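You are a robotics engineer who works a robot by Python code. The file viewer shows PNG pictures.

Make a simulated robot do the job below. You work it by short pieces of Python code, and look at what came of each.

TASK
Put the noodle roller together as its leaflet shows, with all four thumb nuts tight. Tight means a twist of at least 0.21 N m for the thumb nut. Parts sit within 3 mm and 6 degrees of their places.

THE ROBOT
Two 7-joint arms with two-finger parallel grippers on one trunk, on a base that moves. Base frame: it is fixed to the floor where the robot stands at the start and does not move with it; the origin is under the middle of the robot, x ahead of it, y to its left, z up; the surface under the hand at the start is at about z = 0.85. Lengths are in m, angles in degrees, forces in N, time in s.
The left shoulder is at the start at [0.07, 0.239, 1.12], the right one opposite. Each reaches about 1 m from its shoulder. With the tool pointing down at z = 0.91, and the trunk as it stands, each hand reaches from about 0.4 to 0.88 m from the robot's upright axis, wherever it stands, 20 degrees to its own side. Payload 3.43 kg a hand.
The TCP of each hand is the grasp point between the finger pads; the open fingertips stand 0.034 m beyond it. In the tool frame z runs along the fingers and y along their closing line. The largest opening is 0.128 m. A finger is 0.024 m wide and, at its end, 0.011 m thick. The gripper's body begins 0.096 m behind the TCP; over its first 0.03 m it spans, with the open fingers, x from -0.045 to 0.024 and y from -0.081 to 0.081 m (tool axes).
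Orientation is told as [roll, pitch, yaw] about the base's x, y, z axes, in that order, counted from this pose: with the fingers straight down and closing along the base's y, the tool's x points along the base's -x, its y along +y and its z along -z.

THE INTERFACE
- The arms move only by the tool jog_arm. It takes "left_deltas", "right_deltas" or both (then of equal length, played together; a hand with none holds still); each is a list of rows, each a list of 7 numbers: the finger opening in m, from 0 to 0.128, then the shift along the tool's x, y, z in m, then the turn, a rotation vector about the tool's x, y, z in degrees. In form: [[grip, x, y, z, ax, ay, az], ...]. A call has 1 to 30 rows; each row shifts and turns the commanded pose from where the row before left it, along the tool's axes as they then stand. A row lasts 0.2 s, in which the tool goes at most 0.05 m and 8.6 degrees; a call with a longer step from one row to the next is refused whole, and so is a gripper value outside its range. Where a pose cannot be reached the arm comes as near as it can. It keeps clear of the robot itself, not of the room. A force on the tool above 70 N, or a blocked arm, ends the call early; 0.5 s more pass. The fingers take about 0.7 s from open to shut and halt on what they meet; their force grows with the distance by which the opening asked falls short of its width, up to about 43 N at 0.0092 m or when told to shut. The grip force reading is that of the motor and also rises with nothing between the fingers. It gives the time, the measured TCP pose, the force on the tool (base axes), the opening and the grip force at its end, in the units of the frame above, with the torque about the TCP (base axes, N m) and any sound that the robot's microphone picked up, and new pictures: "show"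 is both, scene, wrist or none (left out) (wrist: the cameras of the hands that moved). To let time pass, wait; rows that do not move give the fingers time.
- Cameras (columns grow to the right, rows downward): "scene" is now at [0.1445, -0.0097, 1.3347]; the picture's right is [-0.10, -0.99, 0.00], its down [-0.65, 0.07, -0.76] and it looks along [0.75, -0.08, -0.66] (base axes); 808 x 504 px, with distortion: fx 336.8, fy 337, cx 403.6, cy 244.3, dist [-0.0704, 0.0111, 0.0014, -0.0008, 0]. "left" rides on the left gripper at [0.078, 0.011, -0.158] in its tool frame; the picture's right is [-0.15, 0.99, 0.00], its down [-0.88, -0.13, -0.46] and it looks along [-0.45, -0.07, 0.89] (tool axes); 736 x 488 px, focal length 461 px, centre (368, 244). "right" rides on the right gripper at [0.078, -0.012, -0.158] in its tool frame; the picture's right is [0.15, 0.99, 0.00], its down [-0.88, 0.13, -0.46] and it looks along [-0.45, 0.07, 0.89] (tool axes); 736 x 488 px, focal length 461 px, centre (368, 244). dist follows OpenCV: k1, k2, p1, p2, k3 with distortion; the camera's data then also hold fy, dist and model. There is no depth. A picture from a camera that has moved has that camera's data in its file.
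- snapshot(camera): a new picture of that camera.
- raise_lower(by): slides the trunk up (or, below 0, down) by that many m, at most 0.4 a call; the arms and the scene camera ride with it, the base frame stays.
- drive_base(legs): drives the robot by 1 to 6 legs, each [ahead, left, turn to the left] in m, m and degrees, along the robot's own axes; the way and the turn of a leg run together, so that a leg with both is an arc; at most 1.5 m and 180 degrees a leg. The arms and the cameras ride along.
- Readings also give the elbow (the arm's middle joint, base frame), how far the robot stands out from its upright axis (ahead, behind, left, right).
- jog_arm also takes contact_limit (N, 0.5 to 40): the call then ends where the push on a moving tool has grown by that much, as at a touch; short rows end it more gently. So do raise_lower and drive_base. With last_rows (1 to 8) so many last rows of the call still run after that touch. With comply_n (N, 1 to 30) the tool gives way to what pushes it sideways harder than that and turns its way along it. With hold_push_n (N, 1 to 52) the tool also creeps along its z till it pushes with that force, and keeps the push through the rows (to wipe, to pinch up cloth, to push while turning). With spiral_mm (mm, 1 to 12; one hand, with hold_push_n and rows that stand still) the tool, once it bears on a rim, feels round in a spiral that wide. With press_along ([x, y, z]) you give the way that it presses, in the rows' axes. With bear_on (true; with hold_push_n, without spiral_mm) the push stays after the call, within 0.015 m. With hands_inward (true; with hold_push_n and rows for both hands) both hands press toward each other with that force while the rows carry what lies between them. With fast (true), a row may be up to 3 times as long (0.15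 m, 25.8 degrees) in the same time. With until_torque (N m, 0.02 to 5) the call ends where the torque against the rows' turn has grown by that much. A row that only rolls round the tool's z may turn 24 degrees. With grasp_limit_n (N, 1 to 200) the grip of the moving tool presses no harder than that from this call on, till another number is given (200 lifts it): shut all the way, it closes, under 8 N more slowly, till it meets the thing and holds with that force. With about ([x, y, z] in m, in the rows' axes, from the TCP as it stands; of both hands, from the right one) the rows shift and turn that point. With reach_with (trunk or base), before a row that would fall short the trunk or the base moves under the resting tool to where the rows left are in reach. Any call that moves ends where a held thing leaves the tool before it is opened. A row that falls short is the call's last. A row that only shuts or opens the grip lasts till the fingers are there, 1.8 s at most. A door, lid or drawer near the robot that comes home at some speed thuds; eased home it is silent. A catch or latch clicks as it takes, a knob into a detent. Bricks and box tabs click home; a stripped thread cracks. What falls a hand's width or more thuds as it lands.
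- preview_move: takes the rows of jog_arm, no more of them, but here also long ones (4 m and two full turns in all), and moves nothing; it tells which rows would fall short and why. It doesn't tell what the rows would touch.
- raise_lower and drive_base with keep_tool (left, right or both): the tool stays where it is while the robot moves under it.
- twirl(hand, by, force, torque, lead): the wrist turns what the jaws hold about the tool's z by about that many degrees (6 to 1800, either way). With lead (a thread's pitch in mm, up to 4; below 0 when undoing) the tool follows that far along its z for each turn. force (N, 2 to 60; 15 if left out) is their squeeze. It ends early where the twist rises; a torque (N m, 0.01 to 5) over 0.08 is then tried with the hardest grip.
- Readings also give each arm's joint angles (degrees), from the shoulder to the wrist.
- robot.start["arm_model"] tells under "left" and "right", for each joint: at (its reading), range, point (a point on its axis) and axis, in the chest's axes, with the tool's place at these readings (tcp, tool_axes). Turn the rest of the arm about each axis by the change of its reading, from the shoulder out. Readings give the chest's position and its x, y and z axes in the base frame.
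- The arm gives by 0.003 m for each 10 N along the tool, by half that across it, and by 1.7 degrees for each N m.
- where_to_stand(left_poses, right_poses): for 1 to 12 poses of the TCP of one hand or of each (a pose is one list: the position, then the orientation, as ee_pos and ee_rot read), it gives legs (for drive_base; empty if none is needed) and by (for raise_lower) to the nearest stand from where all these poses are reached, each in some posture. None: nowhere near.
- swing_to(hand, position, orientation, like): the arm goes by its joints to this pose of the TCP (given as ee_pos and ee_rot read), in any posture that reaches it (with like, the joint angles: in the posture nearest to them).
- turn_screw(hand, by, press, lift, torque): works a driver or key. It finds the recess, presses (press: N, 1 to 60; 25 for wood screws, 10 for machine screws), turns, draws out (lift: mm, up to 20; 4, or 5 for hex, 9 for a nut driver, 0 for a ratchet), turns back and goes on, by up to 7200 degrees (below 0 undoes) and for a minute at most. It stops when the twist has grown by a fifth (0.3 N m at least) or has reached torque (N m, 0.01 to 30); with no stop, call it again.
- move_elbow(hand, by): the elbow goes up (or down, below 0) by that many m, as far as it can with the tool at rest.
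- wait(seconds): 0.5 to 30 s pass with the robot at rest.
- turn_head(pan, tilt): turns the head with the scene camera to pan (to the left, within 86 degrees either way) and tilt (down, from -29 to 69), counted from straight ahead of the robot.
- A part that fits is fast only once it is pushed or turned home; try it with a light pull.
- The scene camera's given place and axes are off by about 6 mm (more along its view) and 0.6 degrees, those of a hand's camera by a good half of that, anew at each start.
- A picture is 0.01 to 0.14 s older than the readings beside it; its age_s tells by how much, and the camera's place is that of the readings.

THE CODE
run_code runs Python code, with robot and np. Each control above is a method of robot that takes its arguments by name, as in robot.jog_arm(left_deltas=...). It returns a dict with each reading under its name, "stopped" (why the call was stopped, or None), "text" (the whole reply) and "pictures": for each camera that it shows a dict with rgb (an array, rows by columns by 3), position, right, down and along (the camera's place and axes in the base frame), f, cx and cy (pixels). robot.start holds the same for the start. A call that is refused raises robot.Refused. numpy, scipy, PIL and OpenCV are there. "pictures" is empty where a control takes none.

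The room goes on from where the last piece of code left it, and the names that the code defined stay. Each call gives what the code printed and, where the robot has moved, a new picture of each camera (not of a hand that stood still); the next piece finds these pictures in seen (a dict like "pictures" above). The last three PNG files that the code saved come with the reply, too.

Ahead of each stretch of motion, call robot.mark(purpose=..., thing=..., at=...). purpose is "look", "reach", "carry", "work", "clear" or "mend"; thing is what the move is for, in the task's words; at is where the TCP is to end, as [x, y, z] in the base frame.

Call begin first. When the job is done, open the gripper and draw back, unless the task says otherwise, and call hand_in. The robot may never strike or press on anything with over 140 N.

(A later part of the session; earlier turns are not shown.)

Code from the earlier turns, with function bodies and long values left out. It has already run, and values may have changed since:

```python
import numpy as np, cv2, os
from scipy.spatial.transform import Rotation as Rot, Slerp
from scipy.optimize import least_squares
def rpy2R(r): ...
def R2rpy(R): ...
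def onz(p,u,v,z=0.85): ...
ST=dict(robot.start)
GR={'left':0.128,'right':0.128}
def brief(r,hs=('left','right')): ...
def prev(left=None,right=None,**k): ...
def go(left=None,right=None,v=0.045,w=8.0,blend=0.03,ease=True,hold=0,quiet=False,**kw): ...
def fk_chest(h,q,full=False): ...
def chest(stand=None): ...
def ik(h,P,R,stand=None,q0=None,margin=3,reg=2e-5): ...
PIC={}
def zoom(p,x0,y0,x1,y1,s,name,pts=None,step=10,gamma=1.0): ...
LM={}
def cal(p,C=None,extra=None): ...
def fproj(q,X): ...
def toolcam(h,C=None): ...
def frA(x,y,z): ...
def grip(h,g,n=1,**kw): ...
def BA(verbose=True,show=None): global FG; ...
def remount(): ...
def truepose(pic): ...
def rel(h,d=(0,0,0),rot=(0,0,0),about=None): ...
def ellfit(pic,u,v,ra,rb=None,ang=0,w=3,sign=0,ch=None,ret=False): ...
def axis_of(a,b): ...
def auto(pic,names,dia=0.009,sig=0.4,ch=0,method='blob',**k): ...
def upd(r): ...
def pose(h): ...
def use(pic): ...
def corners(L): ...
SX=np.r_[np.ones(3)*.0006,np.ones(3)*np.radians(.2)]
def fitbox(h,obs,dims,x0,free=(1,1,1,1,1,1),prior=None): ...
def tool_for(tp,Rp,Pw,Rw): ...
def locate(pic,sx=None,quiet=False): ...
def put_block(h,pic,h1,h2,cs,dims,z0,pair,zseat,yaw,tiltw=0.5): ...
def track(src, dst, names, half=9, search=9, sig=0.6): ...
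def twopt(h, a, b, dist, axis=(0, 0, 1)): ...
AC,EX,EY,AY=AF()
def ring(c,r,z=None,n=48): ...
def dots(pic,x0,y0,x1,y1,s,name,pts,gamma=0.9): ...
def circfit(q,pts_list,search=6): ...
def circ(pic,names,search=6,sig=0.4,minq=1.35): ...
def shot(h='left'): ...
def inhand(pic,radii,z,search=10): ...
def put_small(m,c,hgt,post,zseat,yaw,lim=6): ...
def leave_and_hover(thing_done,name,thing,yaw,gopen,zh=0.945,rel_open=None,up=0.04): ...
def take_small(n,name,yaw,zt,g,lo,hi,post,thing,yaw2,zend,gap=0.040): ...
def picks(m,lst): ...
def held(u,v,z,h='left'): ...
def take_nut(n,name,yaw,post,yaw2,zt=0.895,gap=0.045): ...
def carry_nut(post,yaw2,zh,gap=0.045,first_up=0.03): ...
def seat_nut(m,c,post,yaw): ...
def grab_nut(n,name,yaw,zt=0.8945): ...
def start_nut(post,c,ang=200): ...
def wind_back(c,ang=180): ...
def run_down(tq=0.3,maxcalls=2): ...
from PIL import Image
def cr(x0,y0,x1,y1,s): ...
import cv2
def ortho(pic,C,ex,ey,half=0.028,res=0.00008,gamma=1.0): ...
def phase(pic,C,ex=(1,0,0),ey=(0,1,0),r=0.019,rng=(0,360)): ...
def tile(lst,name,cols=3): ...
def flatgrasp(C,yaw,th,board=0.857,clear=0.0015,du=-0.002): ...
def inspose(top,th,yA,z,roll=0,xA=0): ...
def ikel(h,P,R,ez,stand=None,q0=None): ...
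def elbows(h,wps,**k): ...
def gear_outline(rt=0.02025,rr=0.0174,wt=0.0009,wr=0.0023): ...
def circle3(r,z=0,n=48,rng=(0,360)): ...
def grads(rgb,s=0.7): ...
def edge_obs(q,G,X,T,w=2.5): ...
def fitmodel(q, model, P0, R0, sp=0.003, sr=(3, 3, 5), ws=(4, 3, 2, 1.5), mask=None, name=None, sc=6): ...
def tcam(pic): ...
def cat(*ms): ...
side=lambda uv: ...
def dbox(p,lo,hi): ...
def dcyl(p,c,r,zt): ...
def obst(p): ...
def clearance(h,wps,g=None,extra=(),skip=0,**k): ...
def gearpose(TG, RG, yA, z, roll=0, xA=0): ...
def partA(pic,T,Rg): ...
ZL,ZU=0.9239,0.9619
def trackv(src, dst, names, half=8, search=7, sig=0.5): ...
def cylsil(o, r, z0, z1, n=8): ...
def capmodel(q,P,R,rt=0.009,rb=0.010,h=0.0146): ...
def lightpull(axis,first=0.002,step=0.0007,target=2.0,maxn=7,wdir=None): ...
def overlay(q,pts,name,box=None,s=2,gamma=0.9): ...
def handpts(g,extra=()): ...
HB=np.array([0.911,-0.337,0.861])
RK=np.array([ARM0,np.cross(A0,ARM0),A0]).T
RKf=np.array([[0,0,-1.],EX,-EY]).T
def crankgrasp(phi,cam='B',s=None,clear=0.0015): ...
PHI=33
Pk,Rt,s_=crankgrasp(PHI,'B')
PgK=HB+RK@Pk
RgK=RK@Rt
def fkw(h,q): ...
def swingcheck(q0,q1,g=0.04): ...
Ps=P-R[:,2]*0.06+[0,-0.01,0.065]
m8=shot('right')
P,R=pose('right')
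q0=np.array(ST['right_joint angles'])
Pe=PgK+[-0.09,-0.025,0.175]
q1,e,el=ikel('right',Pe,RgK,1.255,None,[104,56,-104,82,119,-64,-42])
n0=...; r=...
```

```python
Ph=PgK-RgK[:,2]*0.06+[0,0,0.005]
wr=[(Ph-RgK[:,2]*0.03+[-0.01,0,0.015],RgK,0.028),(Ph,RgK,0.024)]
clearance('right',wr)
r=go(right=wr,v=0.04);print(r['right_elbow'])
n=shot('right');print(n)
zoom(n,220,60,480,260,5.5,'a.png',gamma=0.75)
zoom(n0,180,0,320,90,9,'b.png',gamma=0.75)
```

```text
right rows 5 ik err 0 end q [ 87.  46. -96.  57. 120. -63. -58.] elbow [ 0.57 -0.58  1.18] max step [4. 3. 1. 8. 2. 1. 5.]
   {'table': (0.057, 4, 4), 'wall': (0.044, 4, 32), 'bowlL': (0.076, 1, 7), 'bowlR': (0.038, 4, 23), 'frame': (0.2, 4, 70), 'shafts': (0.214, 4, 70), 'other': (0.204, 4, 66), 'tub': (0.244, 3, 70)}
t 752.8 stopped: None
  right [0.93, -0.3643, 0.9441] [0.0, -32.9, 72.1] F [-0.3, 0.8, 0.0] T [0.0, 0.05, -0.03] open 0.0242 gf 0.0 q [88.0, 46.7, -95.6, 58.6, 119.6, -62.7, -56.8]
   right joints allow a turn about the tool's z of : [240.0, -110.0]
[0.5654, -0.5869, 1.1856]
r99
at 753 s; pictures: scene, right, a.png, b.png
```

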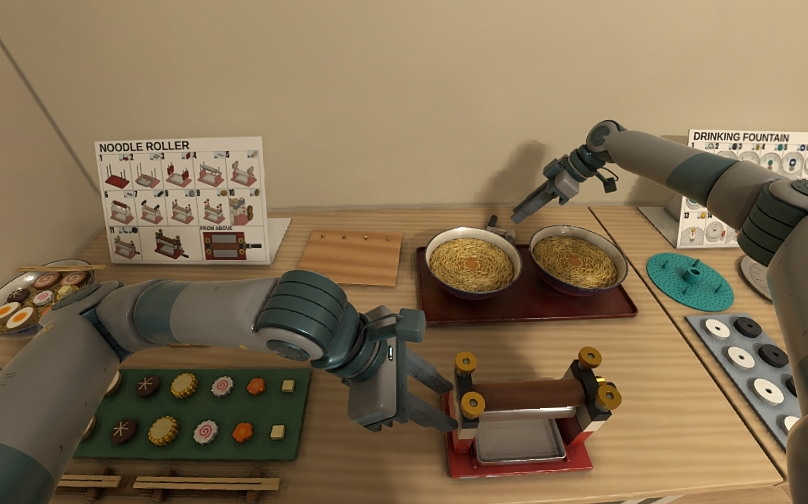

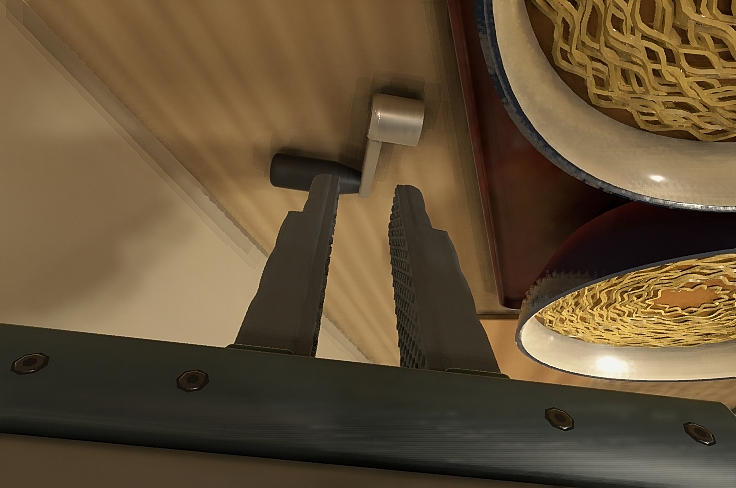

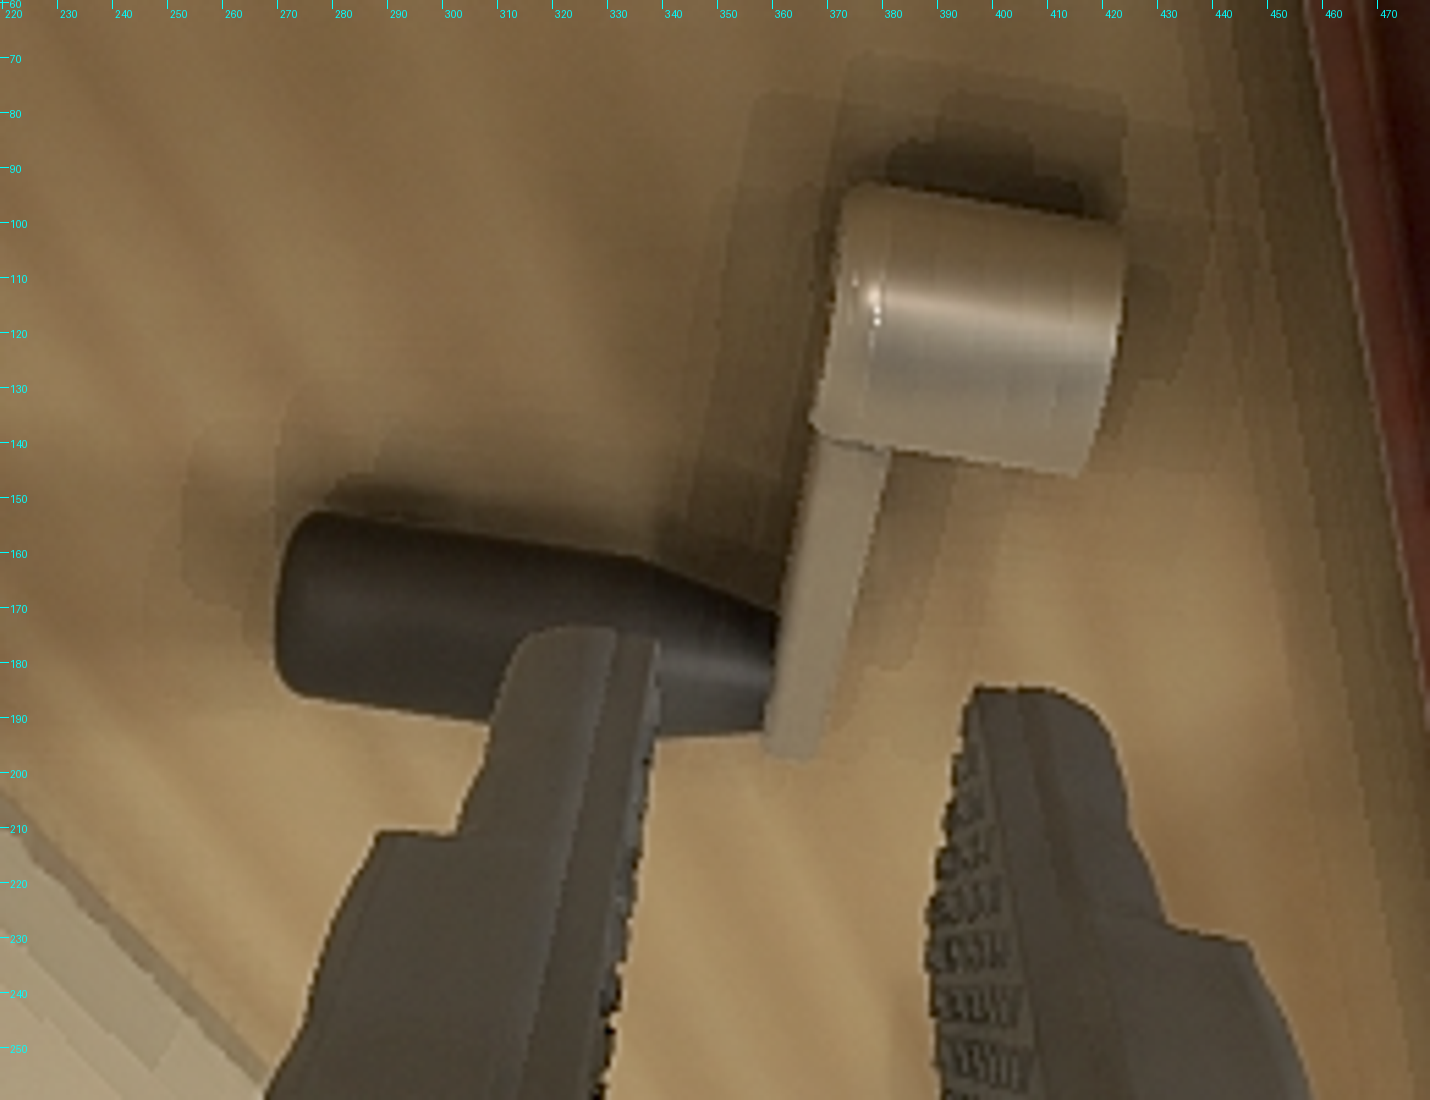

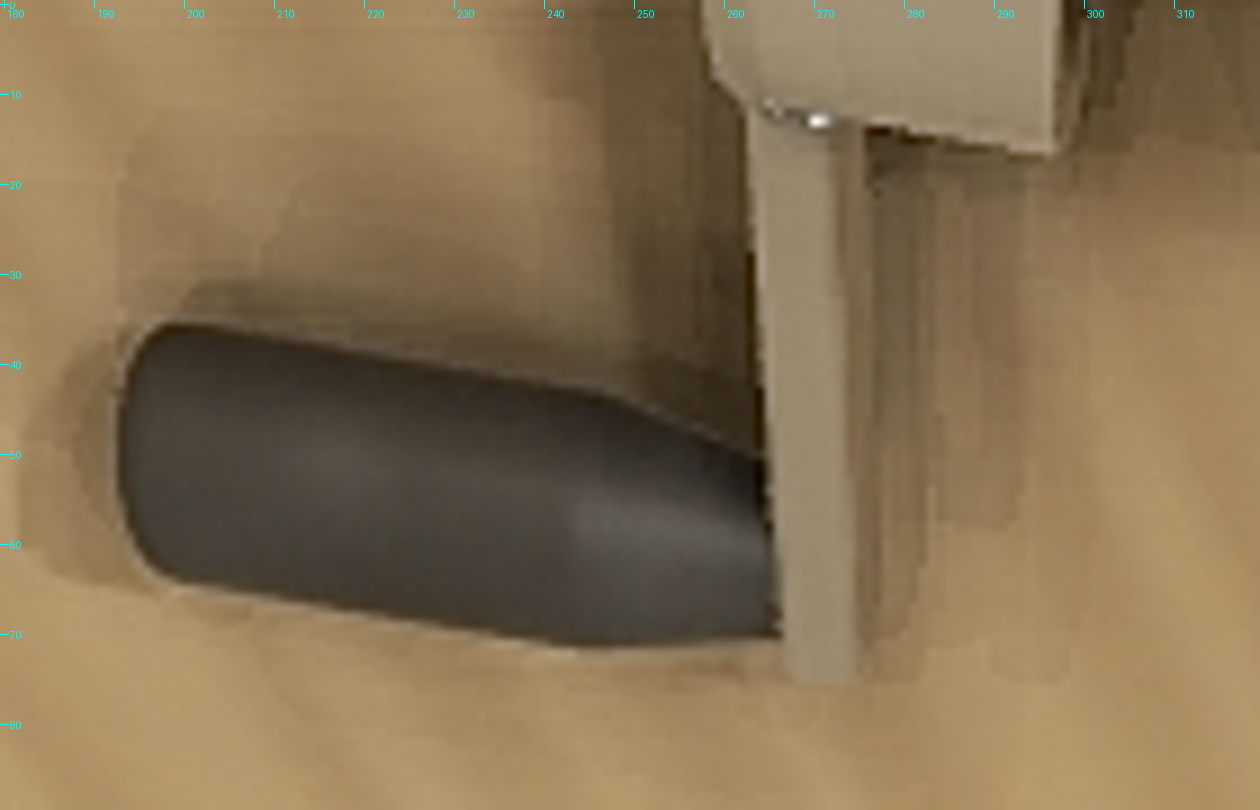

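```python
def line3(a,b,n): a=np.array(a,float);b=np.array(b,float);return a+np.linspace(0,1,n)[:,None]*(b-a),np.tile((b-a)/np.linalg.norm(b-a),(n,1))
def shift(m,d): return m[0]+np.array(d),m[1]
KN=['Rh','Lh','z0','z1','wa','Le','Lx','Rg','Lg']
KP=np.array([11.5,26,20,26,7,62,55,9.5,78])*1e-3
def crankmodel(o,p,parts='hfbatg',face=None):
    Rh,Lh,z0,z1,wa,Le,Lx,Rg,Lg=p;b=np.degrees(np.arctan2(o[1],o[0]));M=[]
    if 'h' in parts: M.append(cylsil(o,Rh,0.002,Lh-0.008,12))
    if 'f' in parts: M.append(circle3(Rh,0,24,(b-75,b+80)))
    if 'F' in parts: M.append(circle3(0.00625,0,24));M.append(circle3(Rh,0,12,(b+120,b+240)))
    if 'b' in parts: M.append(circle3(Rh-0.001,Lh,12,(b-50,b+50)))
    if 'a' in parts: M+= [line3([0.024,wa,z1],[Le-.003,wa,z1],16)]
    if 't' in parts: M+= [line3([0.024,wa,z0],[Le-.003,wa,z0],16),line3([Le,wa-.0005,z0+.001],[Le,wa-.0005,z1-.001],5)]
    if 'l' in parts: M+= [line3([0.016,-wa,z0],[Le-.003,-wa,z0],16),line3([Le,-wa+.002,z0],[Le,wa-.002,z0],5)]
    if 'g' in parts or 'G' in parts:
        o2=o-[Lx,0,0];b2=np.degrees(np.arctan2(o2[1],o2[0]));M.append(shift(cylsil(o2,Rg,z1+0.016,Lg-0.005,14),[Lx,0,0]))
        if 'g' in parts: M.append(shift(circle3(Rg-0.002,Lg,8,(b2+140,b2+220)),[Lx,0,0]))
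    return cat(*M)
def fingermask(pic):
    h=PIC[pic]['cam'];g=PIC[pic].get('g');q=toolcam(h);M=np.zeros((488,736),np.uint8)
    for s in(-1,1):
        pts=[[x,s*(g/2+t*k),z] for z,t in[(0.0345,0.012),(0.005,0.014),(0.004,0.02),(-0.06,0.027)] for x in(-.0125,.0125) for k in(0,1)]
        for sub in(pts[:8],pts[8:]): cv2.fillConvexPoly(M,cv2.convexHull(fproj(q,np.array(sub)).round().astype(np.int32)),1)
    M=cv2.dilate(M,np.ones((5,5),np.uint8))
    return lambda uv:np.array([0. if not(3<u<732 and 3<v<330) else 1.-M[int(v),int(u)] for u,v in uv])
print({k:v for k,v in PIC['l2'].items() if k not in('rgb',)}.keys(),SX)
PIC[n]['g']=0.0242;PIC[n0]['g']=0.036
VIEW={n:('hfbatg',fingermask(n)),n0:('hatg',fingermask(n0)),'l2':('hfFal',lambda uv:1.*(uv[:,1]<196)),'l3':('hfFalG',lambda uv:1.*((uv[:,0]>3)&(uv[:,1]<250)&~((uv[:,0]>160)&(uv[:,1]>205))))}
Gs={p:grads(PIC[p]['rgb']) for p in VIEW};names=list(VIEW)
ex0={p:PIC[p].get('extra',np.zeros(6)).copy() for p in names}
x=np.r_[np.zeros(6),KP,np.zeros(6*len(names))]
def unpack(x): return HB+x[:3],RK@Rot.from_rotvec(x[3:6]).as_matrix(),x[6:15]
def proj_(x,i,p):
    O,Rk,par=unpack(x);q=cal(p,None,ex0[p]+x[15+6*i:21+6*i]);X,T=crankmodel(Rk.T@(q['position']-O),par,VIEW[p][0]);return q,O+X@Rk.T,T@Rk.T
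for w in(7,6,4,3,2,1.5):
    ob_={}
    for i,p in enumerate(names):
        q,X,T=proj_(x,i,p);o,nr,wt=edge_obs(q,Gs[p],X,T,w);ob_[p]=(o,nr,wt*VIEW[p][1](fproj(q,X)))
    def f(x):
        out=[]
        for i,p in enumerate(names):
            q,X,T=proj_(x,i,p);o,nr,wt=ob_[p];out+=[((fproj(q,X)-o)*nr).sum(1)*wt/0.8,x[15+6*i:21+6*i]/SX]
        O,Rk,par=unpack(x)
        out+=[(par-KP)/0.003,x[3:6]/np.radians(3),[(O[2]-par[0]-0.85)/0.0007]]
        return np.concatenate(out)
    s=least_squares(f,x,loss='cauchy',f_scale=max(w/2,1),x_scale=1e-3,max_nfev=25);x=s.x
O,Rk,par=unpack(x);print(O,np.degrees(x[3:6]).round(2),dict(zip(KN,(par*1e3).round(2))));XK=x.copy()
ims=[]
for i,p in enumerate(names):
    q,X,T=proj_(x,i,p);uv=fproj(q,X);k_=ob_[p][2]>0.2;x0,y0=np.maximum(uv[k_].min(0)-12,0).astype(int);x1,y1=(uv[k_].max(0)+12).astype(int)
    overlay(q,[X[k_],X[~k_]],'t.png',box=(x0,y0,x1,y1),s=min(750/(x1-x0),560/(y1-y0)),gamma=0.75);ims.append(np.array(Image.open('t.png')));print(p,(x[15+6*i:18+6*i]*1e3).round(1),np.degrees(x[18+6*i:21+6*i]).round(2))
import os;os.remove('t.png');tile(ims,'a.png',2)
```

```text
dict_keys(['position', 'right', 'down', 'along', 'f', 'cx', 'cy', 'age_s', 'cam', 'P', 'R', 'open', 'extra']) [0.0006 0.0006 0.0006 0.0035 0.0035 0.0035]
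[ 0.9071 -0.3414  0.8645] [ 0.01 -1.9  -3.04] {'Rh': np.float64(11.13), 'Lh': np.float64(24.16), 'z0': np.float64(21.19), 'z1': np.float64(21.31), 'wa': np.float64(10.69), 'Le': np.float64(62.84), 'Lx': np.float64(56.27), 'Rg': np.float64(9.97), 'Lg': np.float64(73.95)}
r99 [-0.1  0.1  6. ] [-0.02  0.96  0.04]
r98 [ 0.1 -0.2 -0.1] [ 0.14 -0.02  0.68]
l2 [-0.1 -0.1  0.1] [-0.02 -1.2   0.8 ]
l3 [  0.2   0.  -11.6] [-0.01  0.08 -0.03]
at 753 s; pictures: a.png
```

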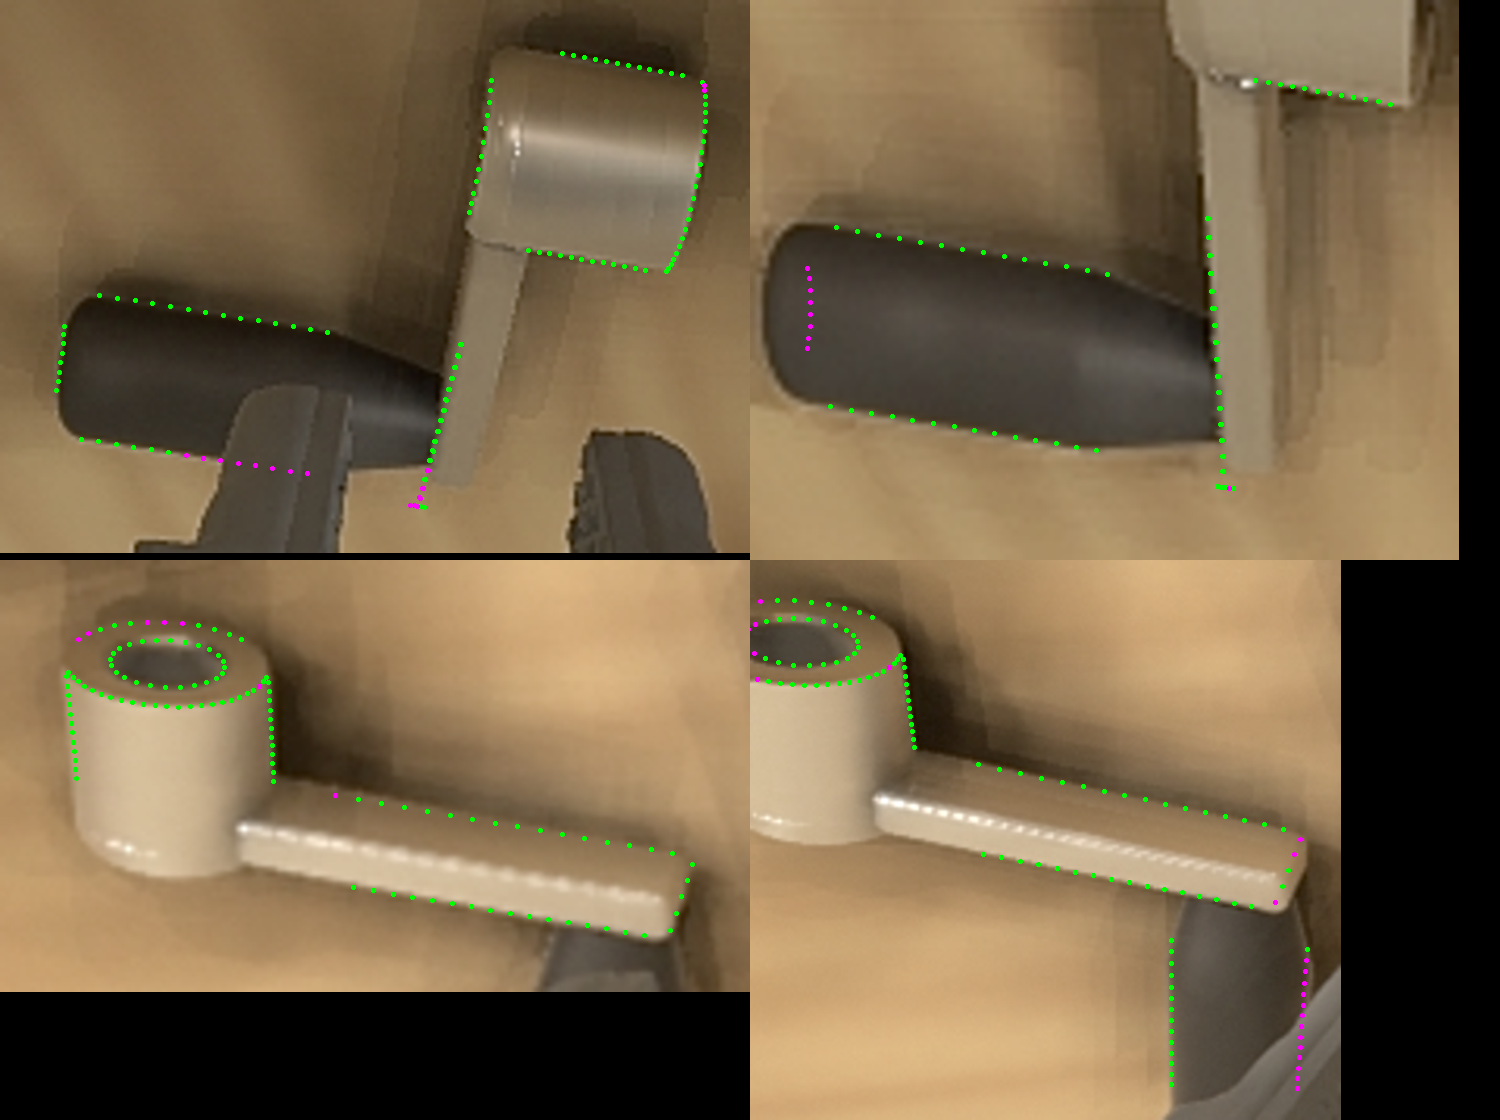

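```python
def Z(x0,y0,s): return lambda L:np.array([[x0+X/s-.5,y0+Y/s-.5] for X,Y in L])
za,zb,zc,zd=Z(220,60,5.5),Z(180,0,9),Z(95,120,9),Z(0,75,6)
E={'r99':dict(hs=za([(880,183),(1100,219),(890,451),(1070,476)]),hf=za([(1124,260),(1118,330),(1100,410),(1082,465)]),hb=za([(840,220),(830,310),(817,400)]),tb=za([(812,460),(790,580),(765,735)]),tf=za([(888,460),(858,590),(820,745)]),te=za([(790,758)]),gs=za([(330,512),(620,553),(320,698),(480,719)]),ge=za([(274,620)])),
'r98':dict(hs=zb([(900,131),(1040,155)]),tb=zb([(750,130),(765,400),(782,640)]),tf=zb([(839,140),(852,400),(860,650)]),te=zb([(820,685)]),gs=zb([(200,324),(590,392),(200,585),(560,648)])),
'l2':dict(bo=zc([(104,163),(316,168),(215,114),(215,212)]),hf=zc([(22,160),(390,175),(210,241),(215,86)]),hs=zc([(30,250),(42,430),(394,230),(403,370)]),bf=zc([(430,368),(1100,500)]),tf=zc([(400,468),(1050,586)]),tb=zc([(400,538),(1060,660)])),
'l3':dict(bo=zd([(207,172),(90,113),(90,216)]),hf=zd([(288,175),(90,251)]),hs=zd([(297,220),(318,370)]),bf=zd([(350,382),(1020,530)]),tf=zd([(300,478),(960,610)]),tb=zd([(300,548),(1000,686)]),gs=zd([(805,820),(810,1040),(1080,820)]))}
def curves(k,o,p):
    Rh,Lh,z0,z1,wa,Le,Lx,Rg,Lg=p
    if k=='hs': X=cylsil(o,Rh,-0.01,0.04,2)[0];return [X[:2],X[2:]]
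    if k=='gs': X=cylsil(o-[Lx,0,0],Rg,0.02,0.09,2)[0]+[Lx,0,0];return [X[:2],X[2:]]
    b=np.degrees(np.arctan2(o[1],o[0]));cl=lambda X:np.vstack([X,X[:1]])
    if k=='hf': return [cl(circle3(Rh,0,72)[0])] if o[2]<-0.03 else [circle3(Rh,0,48,(b-110,b+110))[0]]
    if k=='bo': return [cl(circle3(0.00625,0,48)[0])]
    if k=='hb': return [circle3(Rh-.001,Lh,36,(b-100,b+100))[0]]
    if k=='ge': return [np.array([[Lx-.01*np.sin(np.radians(b)),.01*np.cos(np.radians(b)),Lg],[Lx+.01*np.sin(np.radians(b)),-.01*np.cos(np.radians(b)),Lg]])]
    if k=='te': return [np.array([[Le,wa,z0-.005],[Le,wa,z1+.005]])]
    y,z=dict(tb=(wa,z1),tf=(wa,z0),bf=(-wa,z0))[k];return [np.array([[0,y,z],[0.08,y,z]])]
def polydist(uv,polys):
    A=np.vstack([p[:-1] for p in polys]);B=np.vstack([p[1:] for p in polys]);D=B-A
    t=np.clip(((uv[:,None]-A)*D).sum(2)/(D*D).sum(1),0,1);e=uv[:,None]-A-t[...,None]*D;d=np.linalg.norm(e,axis=2);i=d.argmin(1);j=np.arange(len(uv))
    return d[j,i]*np.sign(e[j,i,0]*D[i,1]-e[j,i,1]*D[i,0])
def crankres(q,O,Rk,par,e):
    o=Rk.T@(q['position']-O);return np.concatenate([polydist(uv,[fproj(q,O+c@Rk.T) for c in curves(k,o,par)]) for k,uv in e.items()])
names=list(E)
def f(x):
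    O,Rk,par=unpack(x);out=[]
    for i,p in enumerate(names):
        ex=x[15+6*i:21+6*i];out+=[crankres(cal(p,None,ex),O,Rk,par,E[p])/0.5,ex/(SX*1.3)]
    return np.concatenate(out+[(par-KP)/0.005,x[3:6]/np.radians(4),[(O[2]-par[0]-0.85)/0.0007]])
s=least_squares(f,np.r_[np.zeros(6),KP,np.zeros(24)],x_scale=1e-3);x=s.x;sd=np.sqrt(np.diag(np.linalg.inv(s.jac.T@s.jac)))
O,Rk,par=unpack(x);print(O,np.degrees(x[3:6]).round(2),'sd',np.degrees(sd[3:6]).round(2),{k:float(v) for k,v in zip(KN,(par*1e3).round(2))},(sd[6:15]*1e3).round(1),s.cost)
for i,p in enumerate(names):
    ex=x[15+6*i:21+6*i];print(p,(ex[:3]*1e3).round(1),np.degrees(ex[3:]).round(2),crankres(cal(p,None,ex),O,Rk,par,E[p]).round(1))
print('handle bottom z',(O+Rk@[par[6],-par[7],0.06])[2])
```

```text
[ 0.9113 -0.3382  0.8613] [ 0.17 -0.95 -0.98] sd [0.37 0.23 0.39] {'Rh': 11.45, 'Lh': 25.37, 'z0': 17.41, 'z1': 23.98, 'wa': 6.32, 'Le': 62.95, 'Lx': 55.44, 'Rg': 10.21, 'Lg': 78.78} [0.1 0.2 0.2 0.2 0.2 0.5 0.3 0.1 0.5] 26.565949170093024
r99 [-0.1  0.6  0.3] [-0.32 -0.28  0.16] [-0.5 -0.3  0.6  0.2 -0.  -0.2  0.2  0.2  0.3  0.  -0.3 -0.7 -0.4  0.6  0.4  0.4  0.1 -0.1  0.3  0.  -0.1 -0.4 -0. ]
r98 [-0.4  0.   0. ] [ 0.06 -0.21 -0.12] [-0.1 -0.2  0.1 -0.2 -0.1  0.2  0.3 -0.1  0.1  0.1  0.2 -0.2  0.2]
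l2 [-0.4 -0.4  0. ] [ 0.13 -0.19 -0.09] [ 0.4  0.7  0.8  0.8 -0.2 -0.2 -0.1  0.1  0.1 -0.6 -0.1  0.3  0.6  0.2 -0.7 -0.3  0.1  0. ]
l3 [-0.1 -0.2 -0.2] [0.1  0.04 0.02] [ 1.1  1.1  0.8 -0.5 -0.1 -0.2 -0.4 -0.1 -0.6 -0.6  0.3  0.   0.7 -0.1 -0.3  0.3]
handle bottom z 0.849925427609246
at 753 s; pictures: none, as the robot has not moved
```

```python
KPAR=par.copy();OK_,RK_=O.copy(),Rk.copy();PIC['r99']['extra']=x[15:21].copy()
p=np.radians(PHI);d=np.array([np.sin(p),-np.cos(p),0]);xx=np.array([-np.cos(p),-np.sin(p),0]);Rt=np.array([xx,np.cross(d,xx),d]).T
Pk=np.array([0.023,-0.0090,0.0207])-Rt@[0.012,0,0.034]
PgK=OK_+RK_@Pk;RgK=RK_@Rt;print(PgK,R2rpy(RgK),'tip z',(PgK+RgK@[.012,0,.034])[2])
use('r99')
wr=[(PgK-RgK[:,2]*0.035,RgK,0.022),(PgK,RgK,0.022)]
clearance('right',wr,v=0.005,ease=False)
r=go(right=wr,v=0.005,ease=False,contact_limit=6,blend=0.01)
k=shot('right');PIC[k]['g']=r['right_opening'];print(k)
TK=-Rt.T@Pk;RKt=Rt.T
q=tcam(k);X,T=crankmodel(RKt.T@(q['position']-TK),KPAR,'hfbatg')
overlay(q,[TK+X@RKt.T],'a.png',box=(230,100,470,280),s=6,gamma=0.7)
```

```text
[ 0.9358 -0.3308  0.887 ] [  0.1896 -32.0138  70.9518] tip z 0.8518047902657407
seen pose [ 0.9279 -0.3631  0.9444] [  0.01 -33.04  71.75]
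right rows 14 ik err 0 end q [ 83.  41. -97.  54. 120. -58. -57.] elbow [ 0.58 -0.55  1.15] max step [1. 1. 1. 1. 1. 1. 1.]
   {'table': (0.002, 13, 5), 'wall': (0.037, 13, 32), 'bowlL': (0.06, 13, 41), 'bowlR': (0.021, 13, 46), 'frame': (0.167, 13, 70), 'shafts': (0.184, 13, 70), 'other': (0.203, 4, 66), 'tub': (0.242, 0, 70)}
t 756.1 stopped: None
  right [0.9379, -0.3314, 0.8858] [0.1, -32.4, 71.0] F [0.7, -0.4, -0.2] T [0.02, -0.01, 0.01] open 0.0224 gf 0.0 q [83.7, 42.2, -96.9, 55.2, 119.7, -57.5, -57.0]
   right joints allow a turn about the tool's z of : [240.0, -110.0]
r100
at 756 s; pictures: scene, right, a.png
```

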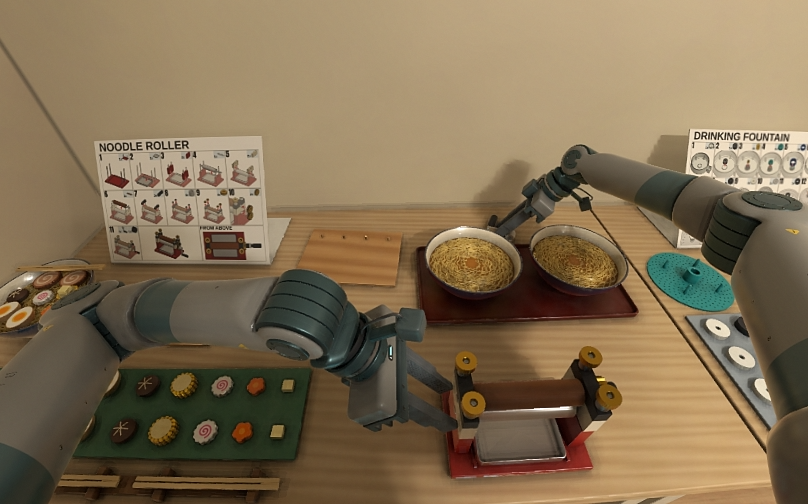

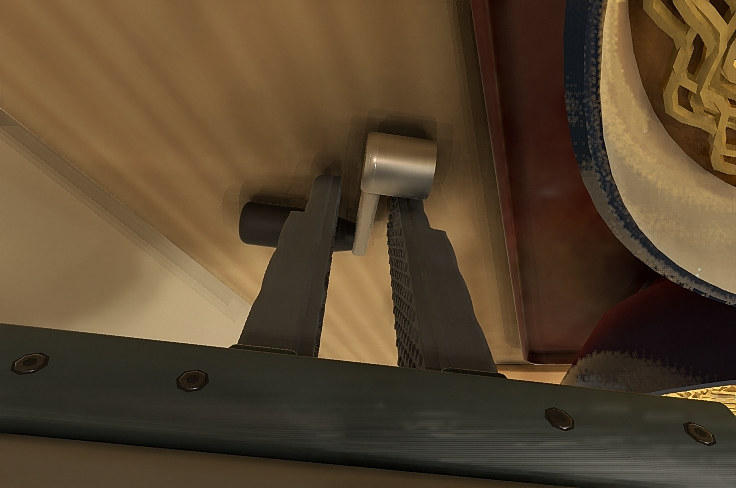

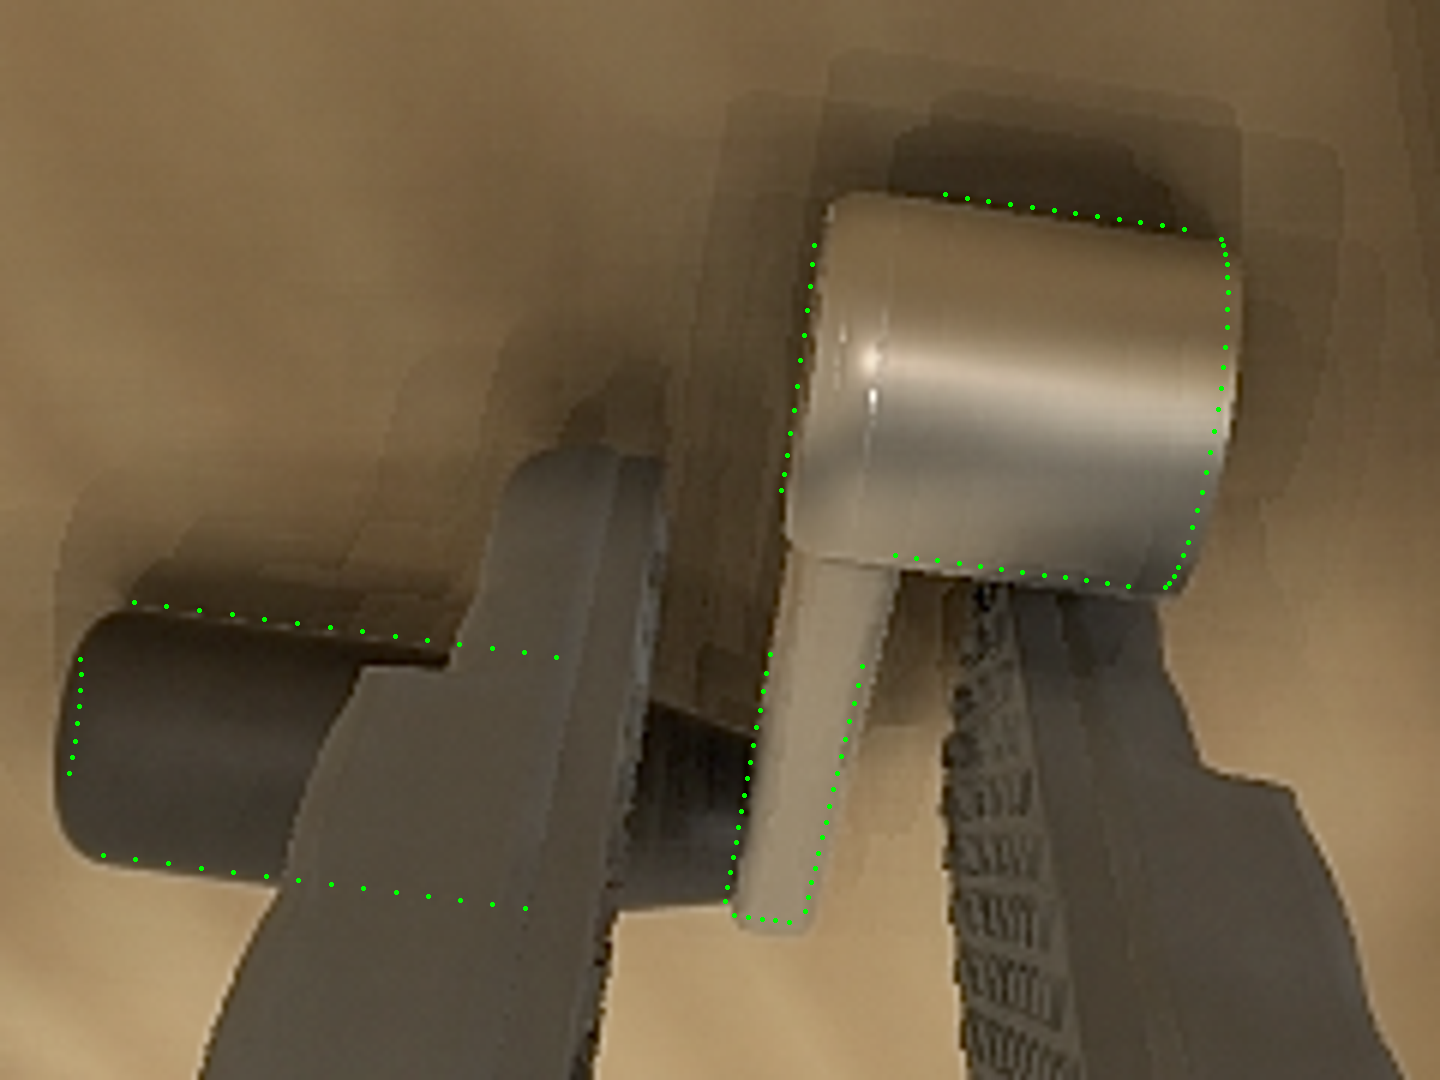

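```python
K100=k
r=upd(robot.jog_arm(right_deltas=[[0.0,0,0,0,0,0,0],[0.0,0,0,0,0,0,0]]));GR['right']=0.0;brief(r,['right'])
k=shot('right');PIC[k]['g']=r['right_opening'];print(k)
def fitcrank(pic,T0,R0,parts='hfb',sr=(1,1,1),sp=0.0015,name=None,ws=(4,3,2,1.5),extra_mask=None):
    q=tcam(pic);X,T=crankmodel(R0.T@(q['position']-T0),KPAR,parts);fm=fingermask(pic)
    ns=np.ones(len(X));
    def mk(uv):
        w=fm(uv);w[(np.abs(X[:,0])<0.012)&(X[:,2]<0.026)]=1       # the hub stands in front of the fingers
        if extra_mask is not None: w=w*extra_mask(X)
        return w
    return fitmodel(q,(X,T),T0,R0,sp=sp,sr=sr,ws=ws,mask=mk,name=name,sc=6)
T1,R1=fitcrank(K100,TK,RKt,'hfbatG',name='b.png');print(TK*1e3)
T2,R2=fitcrank(k,T1,R1,'hfbG',name='a.png')
```

```text
t 756.9 stopped: None
  right [0.9376, -0.331, 0.886] [0.0, -32.0, 71.0] F [-0.3, 0.0, 0.0] T [-0.01, 0.03, -0.01] open 0.006 gf 42.9 q [83.8, 42.1, -97.1, 55.3, 119.4, -57.7, -56.7]
   left_mean force : [0.06, 0.04, 0.02]
   right_mean force : [-0.02, 0.3, 0.22]
   right joints allow a turn about the tool's z of : [240.0, -110.0]
r101
fit [26.31 21.22 11.85] dR [0.38 0.16 0.3 ] med 0.1 n 100 / 125 sd [0.13 0.07 0.4 ] [0.23 0.09 0.18]
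[26.3877 20.7    13.9253]
fit [26.28 20.22 12.08] dR [0.54 0.38 0.52] med 0.1 n 74 / 88 sd [0.12 0.12 0.34] [0.51 0.55 0.38]
at 757 s; pictures: scene, right, b.png, a.png
```

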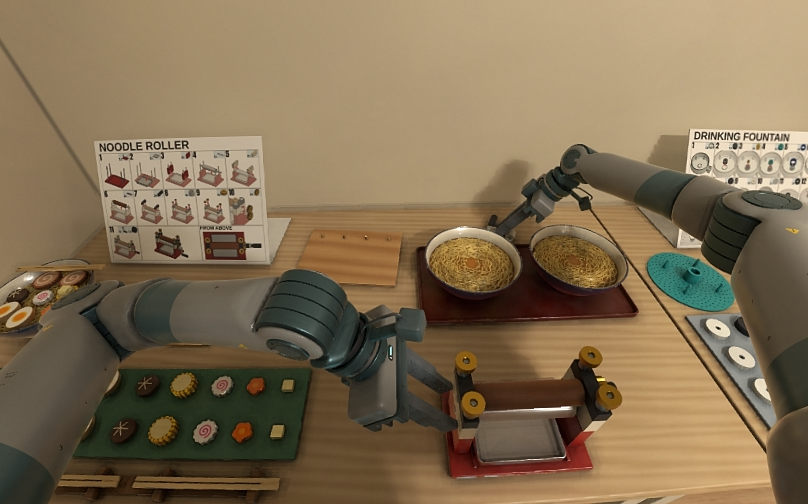

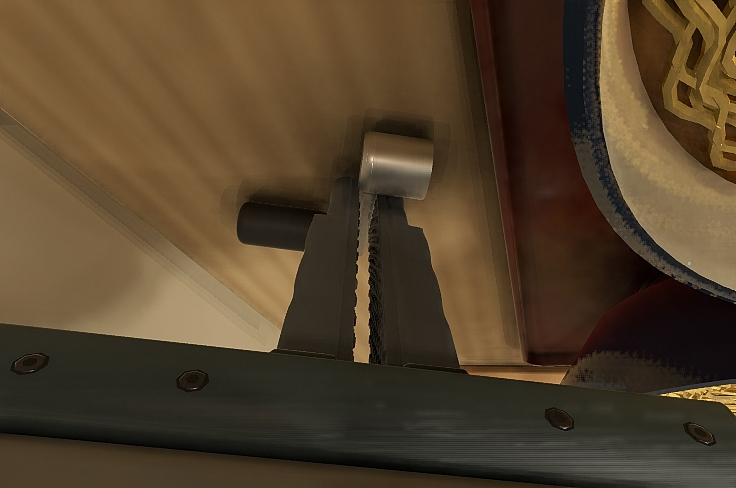

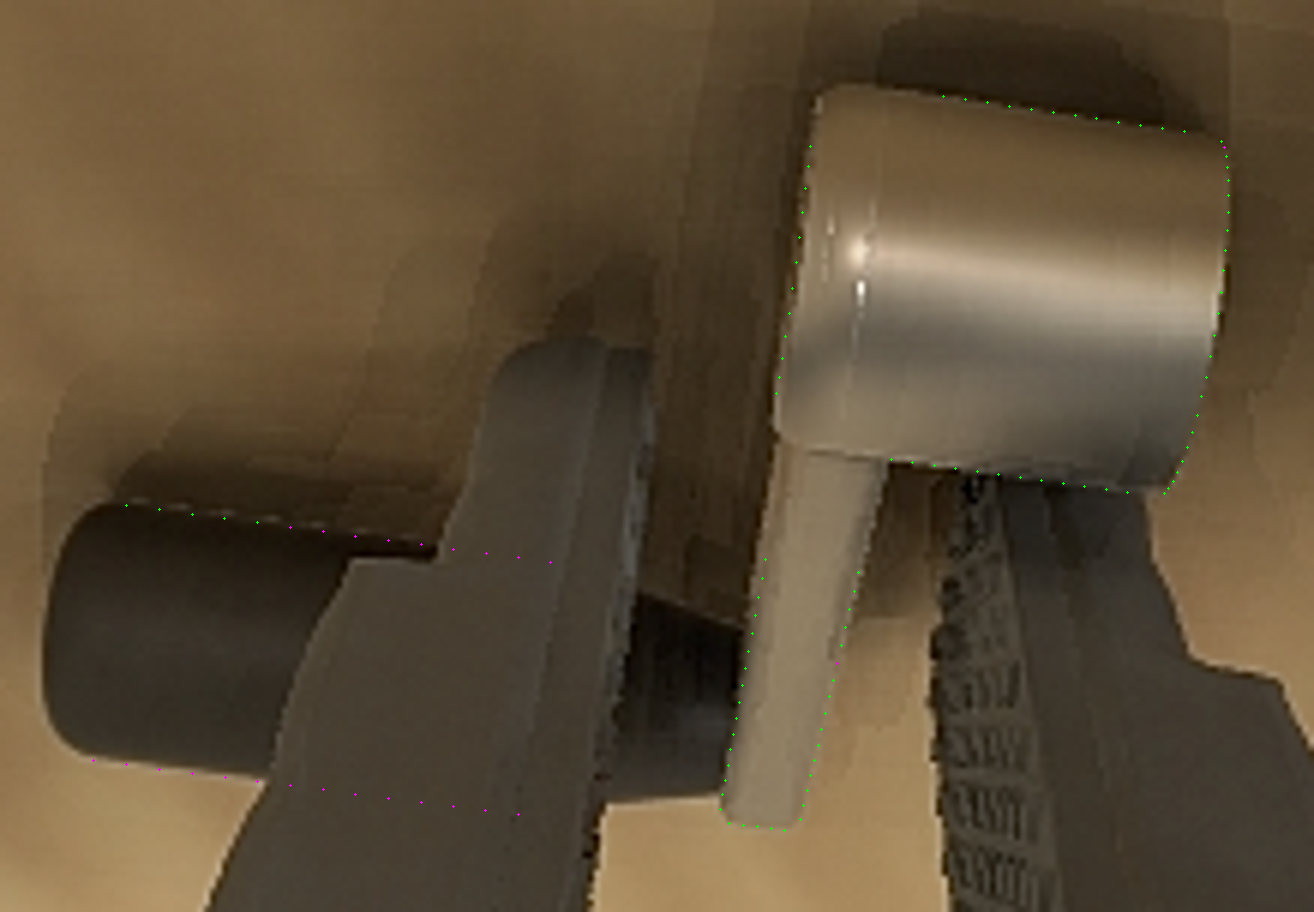

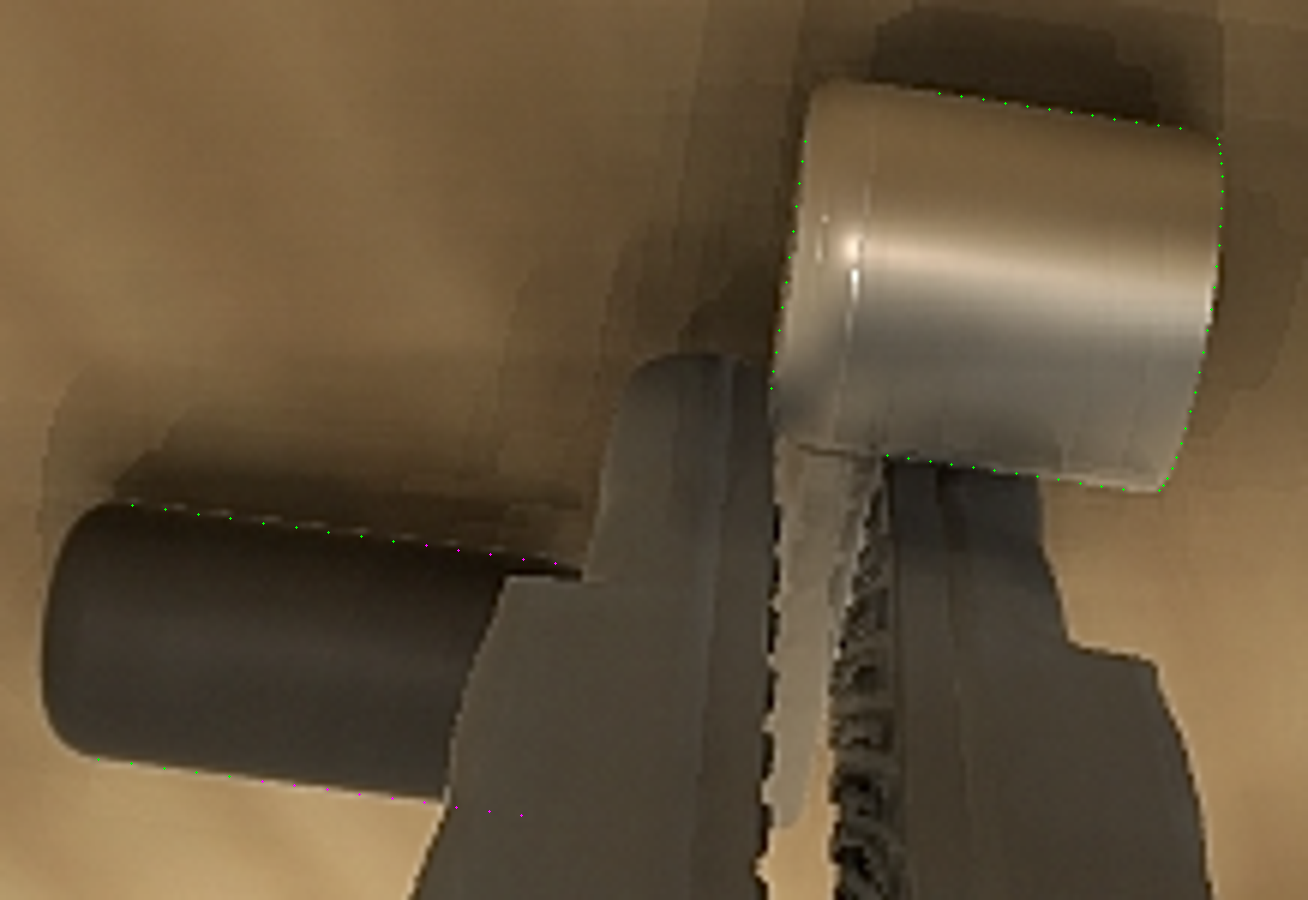

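```python
TKh,RKh=T2.copy(),R2.copy();print('axis in tool',RKh[:,2],np.degrees(RKh[[0,2],2]))
def crankpose(yA,z=None,xA=0,roll=0):
    Rw=Rot.from_rotvec(np.radians(roll)*EY).as_matrix()@RKf;R=Rw@RKh.T;return frA(xA,yA,ZL if z is None else z)-R@TKh,R
cext=lambda:[[*(TKh+RKh@np.array(c)),r_] for c,r_ in[((0,0,.012),.016),((.0554,0,.03),.011),((.0554,0,.072),.012)]]
P,R=pose('right');Pp,Rp=crankpose(-0.158,ZL+0.005);print(Pp,R2rpy(Rp))
sl=Slerp([0,1],Rot.from_matrix([R,Rp]))
wr=[(P-R[:,2]*0.03+[0,0,0.035],R),(np.array([0.86,-0.36,1.04]),sl(0.15).as_matrix()),(np.array([0.58,-0.46,1.04]),sl(0.8).as_matrix()),(Pp+[0,0,0.04]-EY*0.008,Rp),(Pp,Rp)]
clearance('right',wr,g=0.006,extra=cext(),skip=1);elbows('right',wr);prev(right=wr+[crankpose(-0.108)])
```

```text
axis in tool [ 0.0009 -0.9998  0.0186] [0.0499 1.0669]
[ 0.4929 -0.449   0.9133] [-0.9877 57.8242  6.3417]
right rows 18 ik err 0 end q [ 101.   55. -132.  105.  130.  -98.   42.] elbow [ 0.52 -0.65  1.23] max step [6. 2. 3. 6. 3. 5. 9.]
   {'table': (0.012, 17, 72), 'wall': (0.039, 1, 72), 'bowlL': (0.068, 6, 71), 'bowlR': (0.027, 2, 70), 'frame': (0.048, 17, 46), 'shafts': (0.022, 17, 70), 'other': (0.17, 16, 72), 'tub': (0.24, 17, 73)}
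right end q [ 101.   55. -132.  105.  130.  -98.   42.] max err 0.0 lowest elbow [ 0.58 -0.56  1.17] end elbow [ 0.52 -0.65  1.23]
every row is in reach
at 757 s; pictures: scene
```

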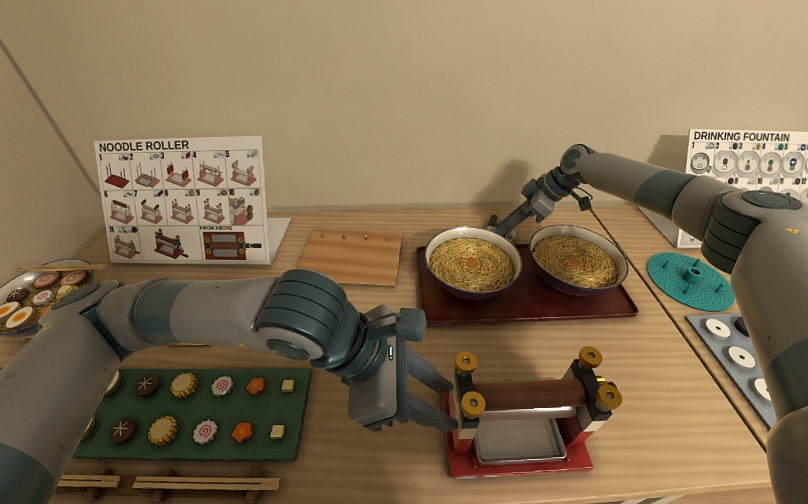

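```python
ax=RKh[:,2];want=np.array([0,-1,0.003]);want/=np.linalg.norm(want);RKh=Rot.from_rotvec(np.cross(ax,want)).as_matrix()@RKh
Pp,Rp=crankpose(-0.158,ZL+0.005);sl=Slerp([0,1],Rot.from_matrix([R,Rp]))
wr=[(P+[0,0,0.08],R),(np.array([0.86,-0.36,1.045]),sl(0.15).as_matrix()),(np.array([0.58,-0.46,1.04]),sl(0.8).as_matrix()),(Pp+[0,0,0.04]-EY*0.008,Rp),(Pp,Rp)]
clearance('right',wr,g=0.006,extra=cext(),skip=1,v=0.04,w=7)
robot.mark(purpose='carry',thing='crank',at=list(crankpose(-0.111)[0]))
r=go(right=wr,v=0.04,w=7);print(r['right_elbow'])
m=shot('right');PIC[m]['g']=r['right_opening'];print(m)
T3,R3=fitcrank(m,TKh,RKh,'hfbG',name='b.png')
names_=['cNb','cFb','cFt','cNt','kNR','kFR','tL','FR','NR','kFL']
zoom(m,330,0,640,260,4.5,'a.png',gamma=0.8,pts=fproj(cal(m),np.array([LM[n] for n in names_])))
```

```text
right rows 20 ik err 0 end q [ 100.   56. -131.  105.  130.  -98.   43.] elbow [ 0.52 -0.65  1.22] max step [5. 3. 3. 5. 3. 5. 8.]
   {'table': (0.012, 19, 72), 'wall': (0.029, 1, 72), 'bowlL': (0.072, 7, 71), 'bowlR': (0.038, 19, 68), 'frame': (0.048, 18, 46), 'shafts': (0.022, 19, 70), 'other': (0.17, 17, 72), 'tub': (0.235, 19, 73)}
t 761.5 stopped: None
  right [0.4931, -0.4496, 0.9141] [0.3, 57.9, 6.9] F [0.3, -0.3, -0.2] T [0.0, 0.0, -0.01] open 0.0059 gf 43.3 q [99.1, 57.6, -128.3, 105.9, 129.1, -99.6, 43.8]
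   right joints allow a turn about the tool's z of : [130.0, -220.0]
[0.5119, -0.6588, 1.218]
r102
fit [25.7  20.28 13.45] dR [-0.16 -0.82 -0.27] med 0.11 n 76 / 88 sd [0.17 0.13 0.47] [0.44 0.57 0.37]
at 761 s; pictures: scene, right, b.png, a.png
```

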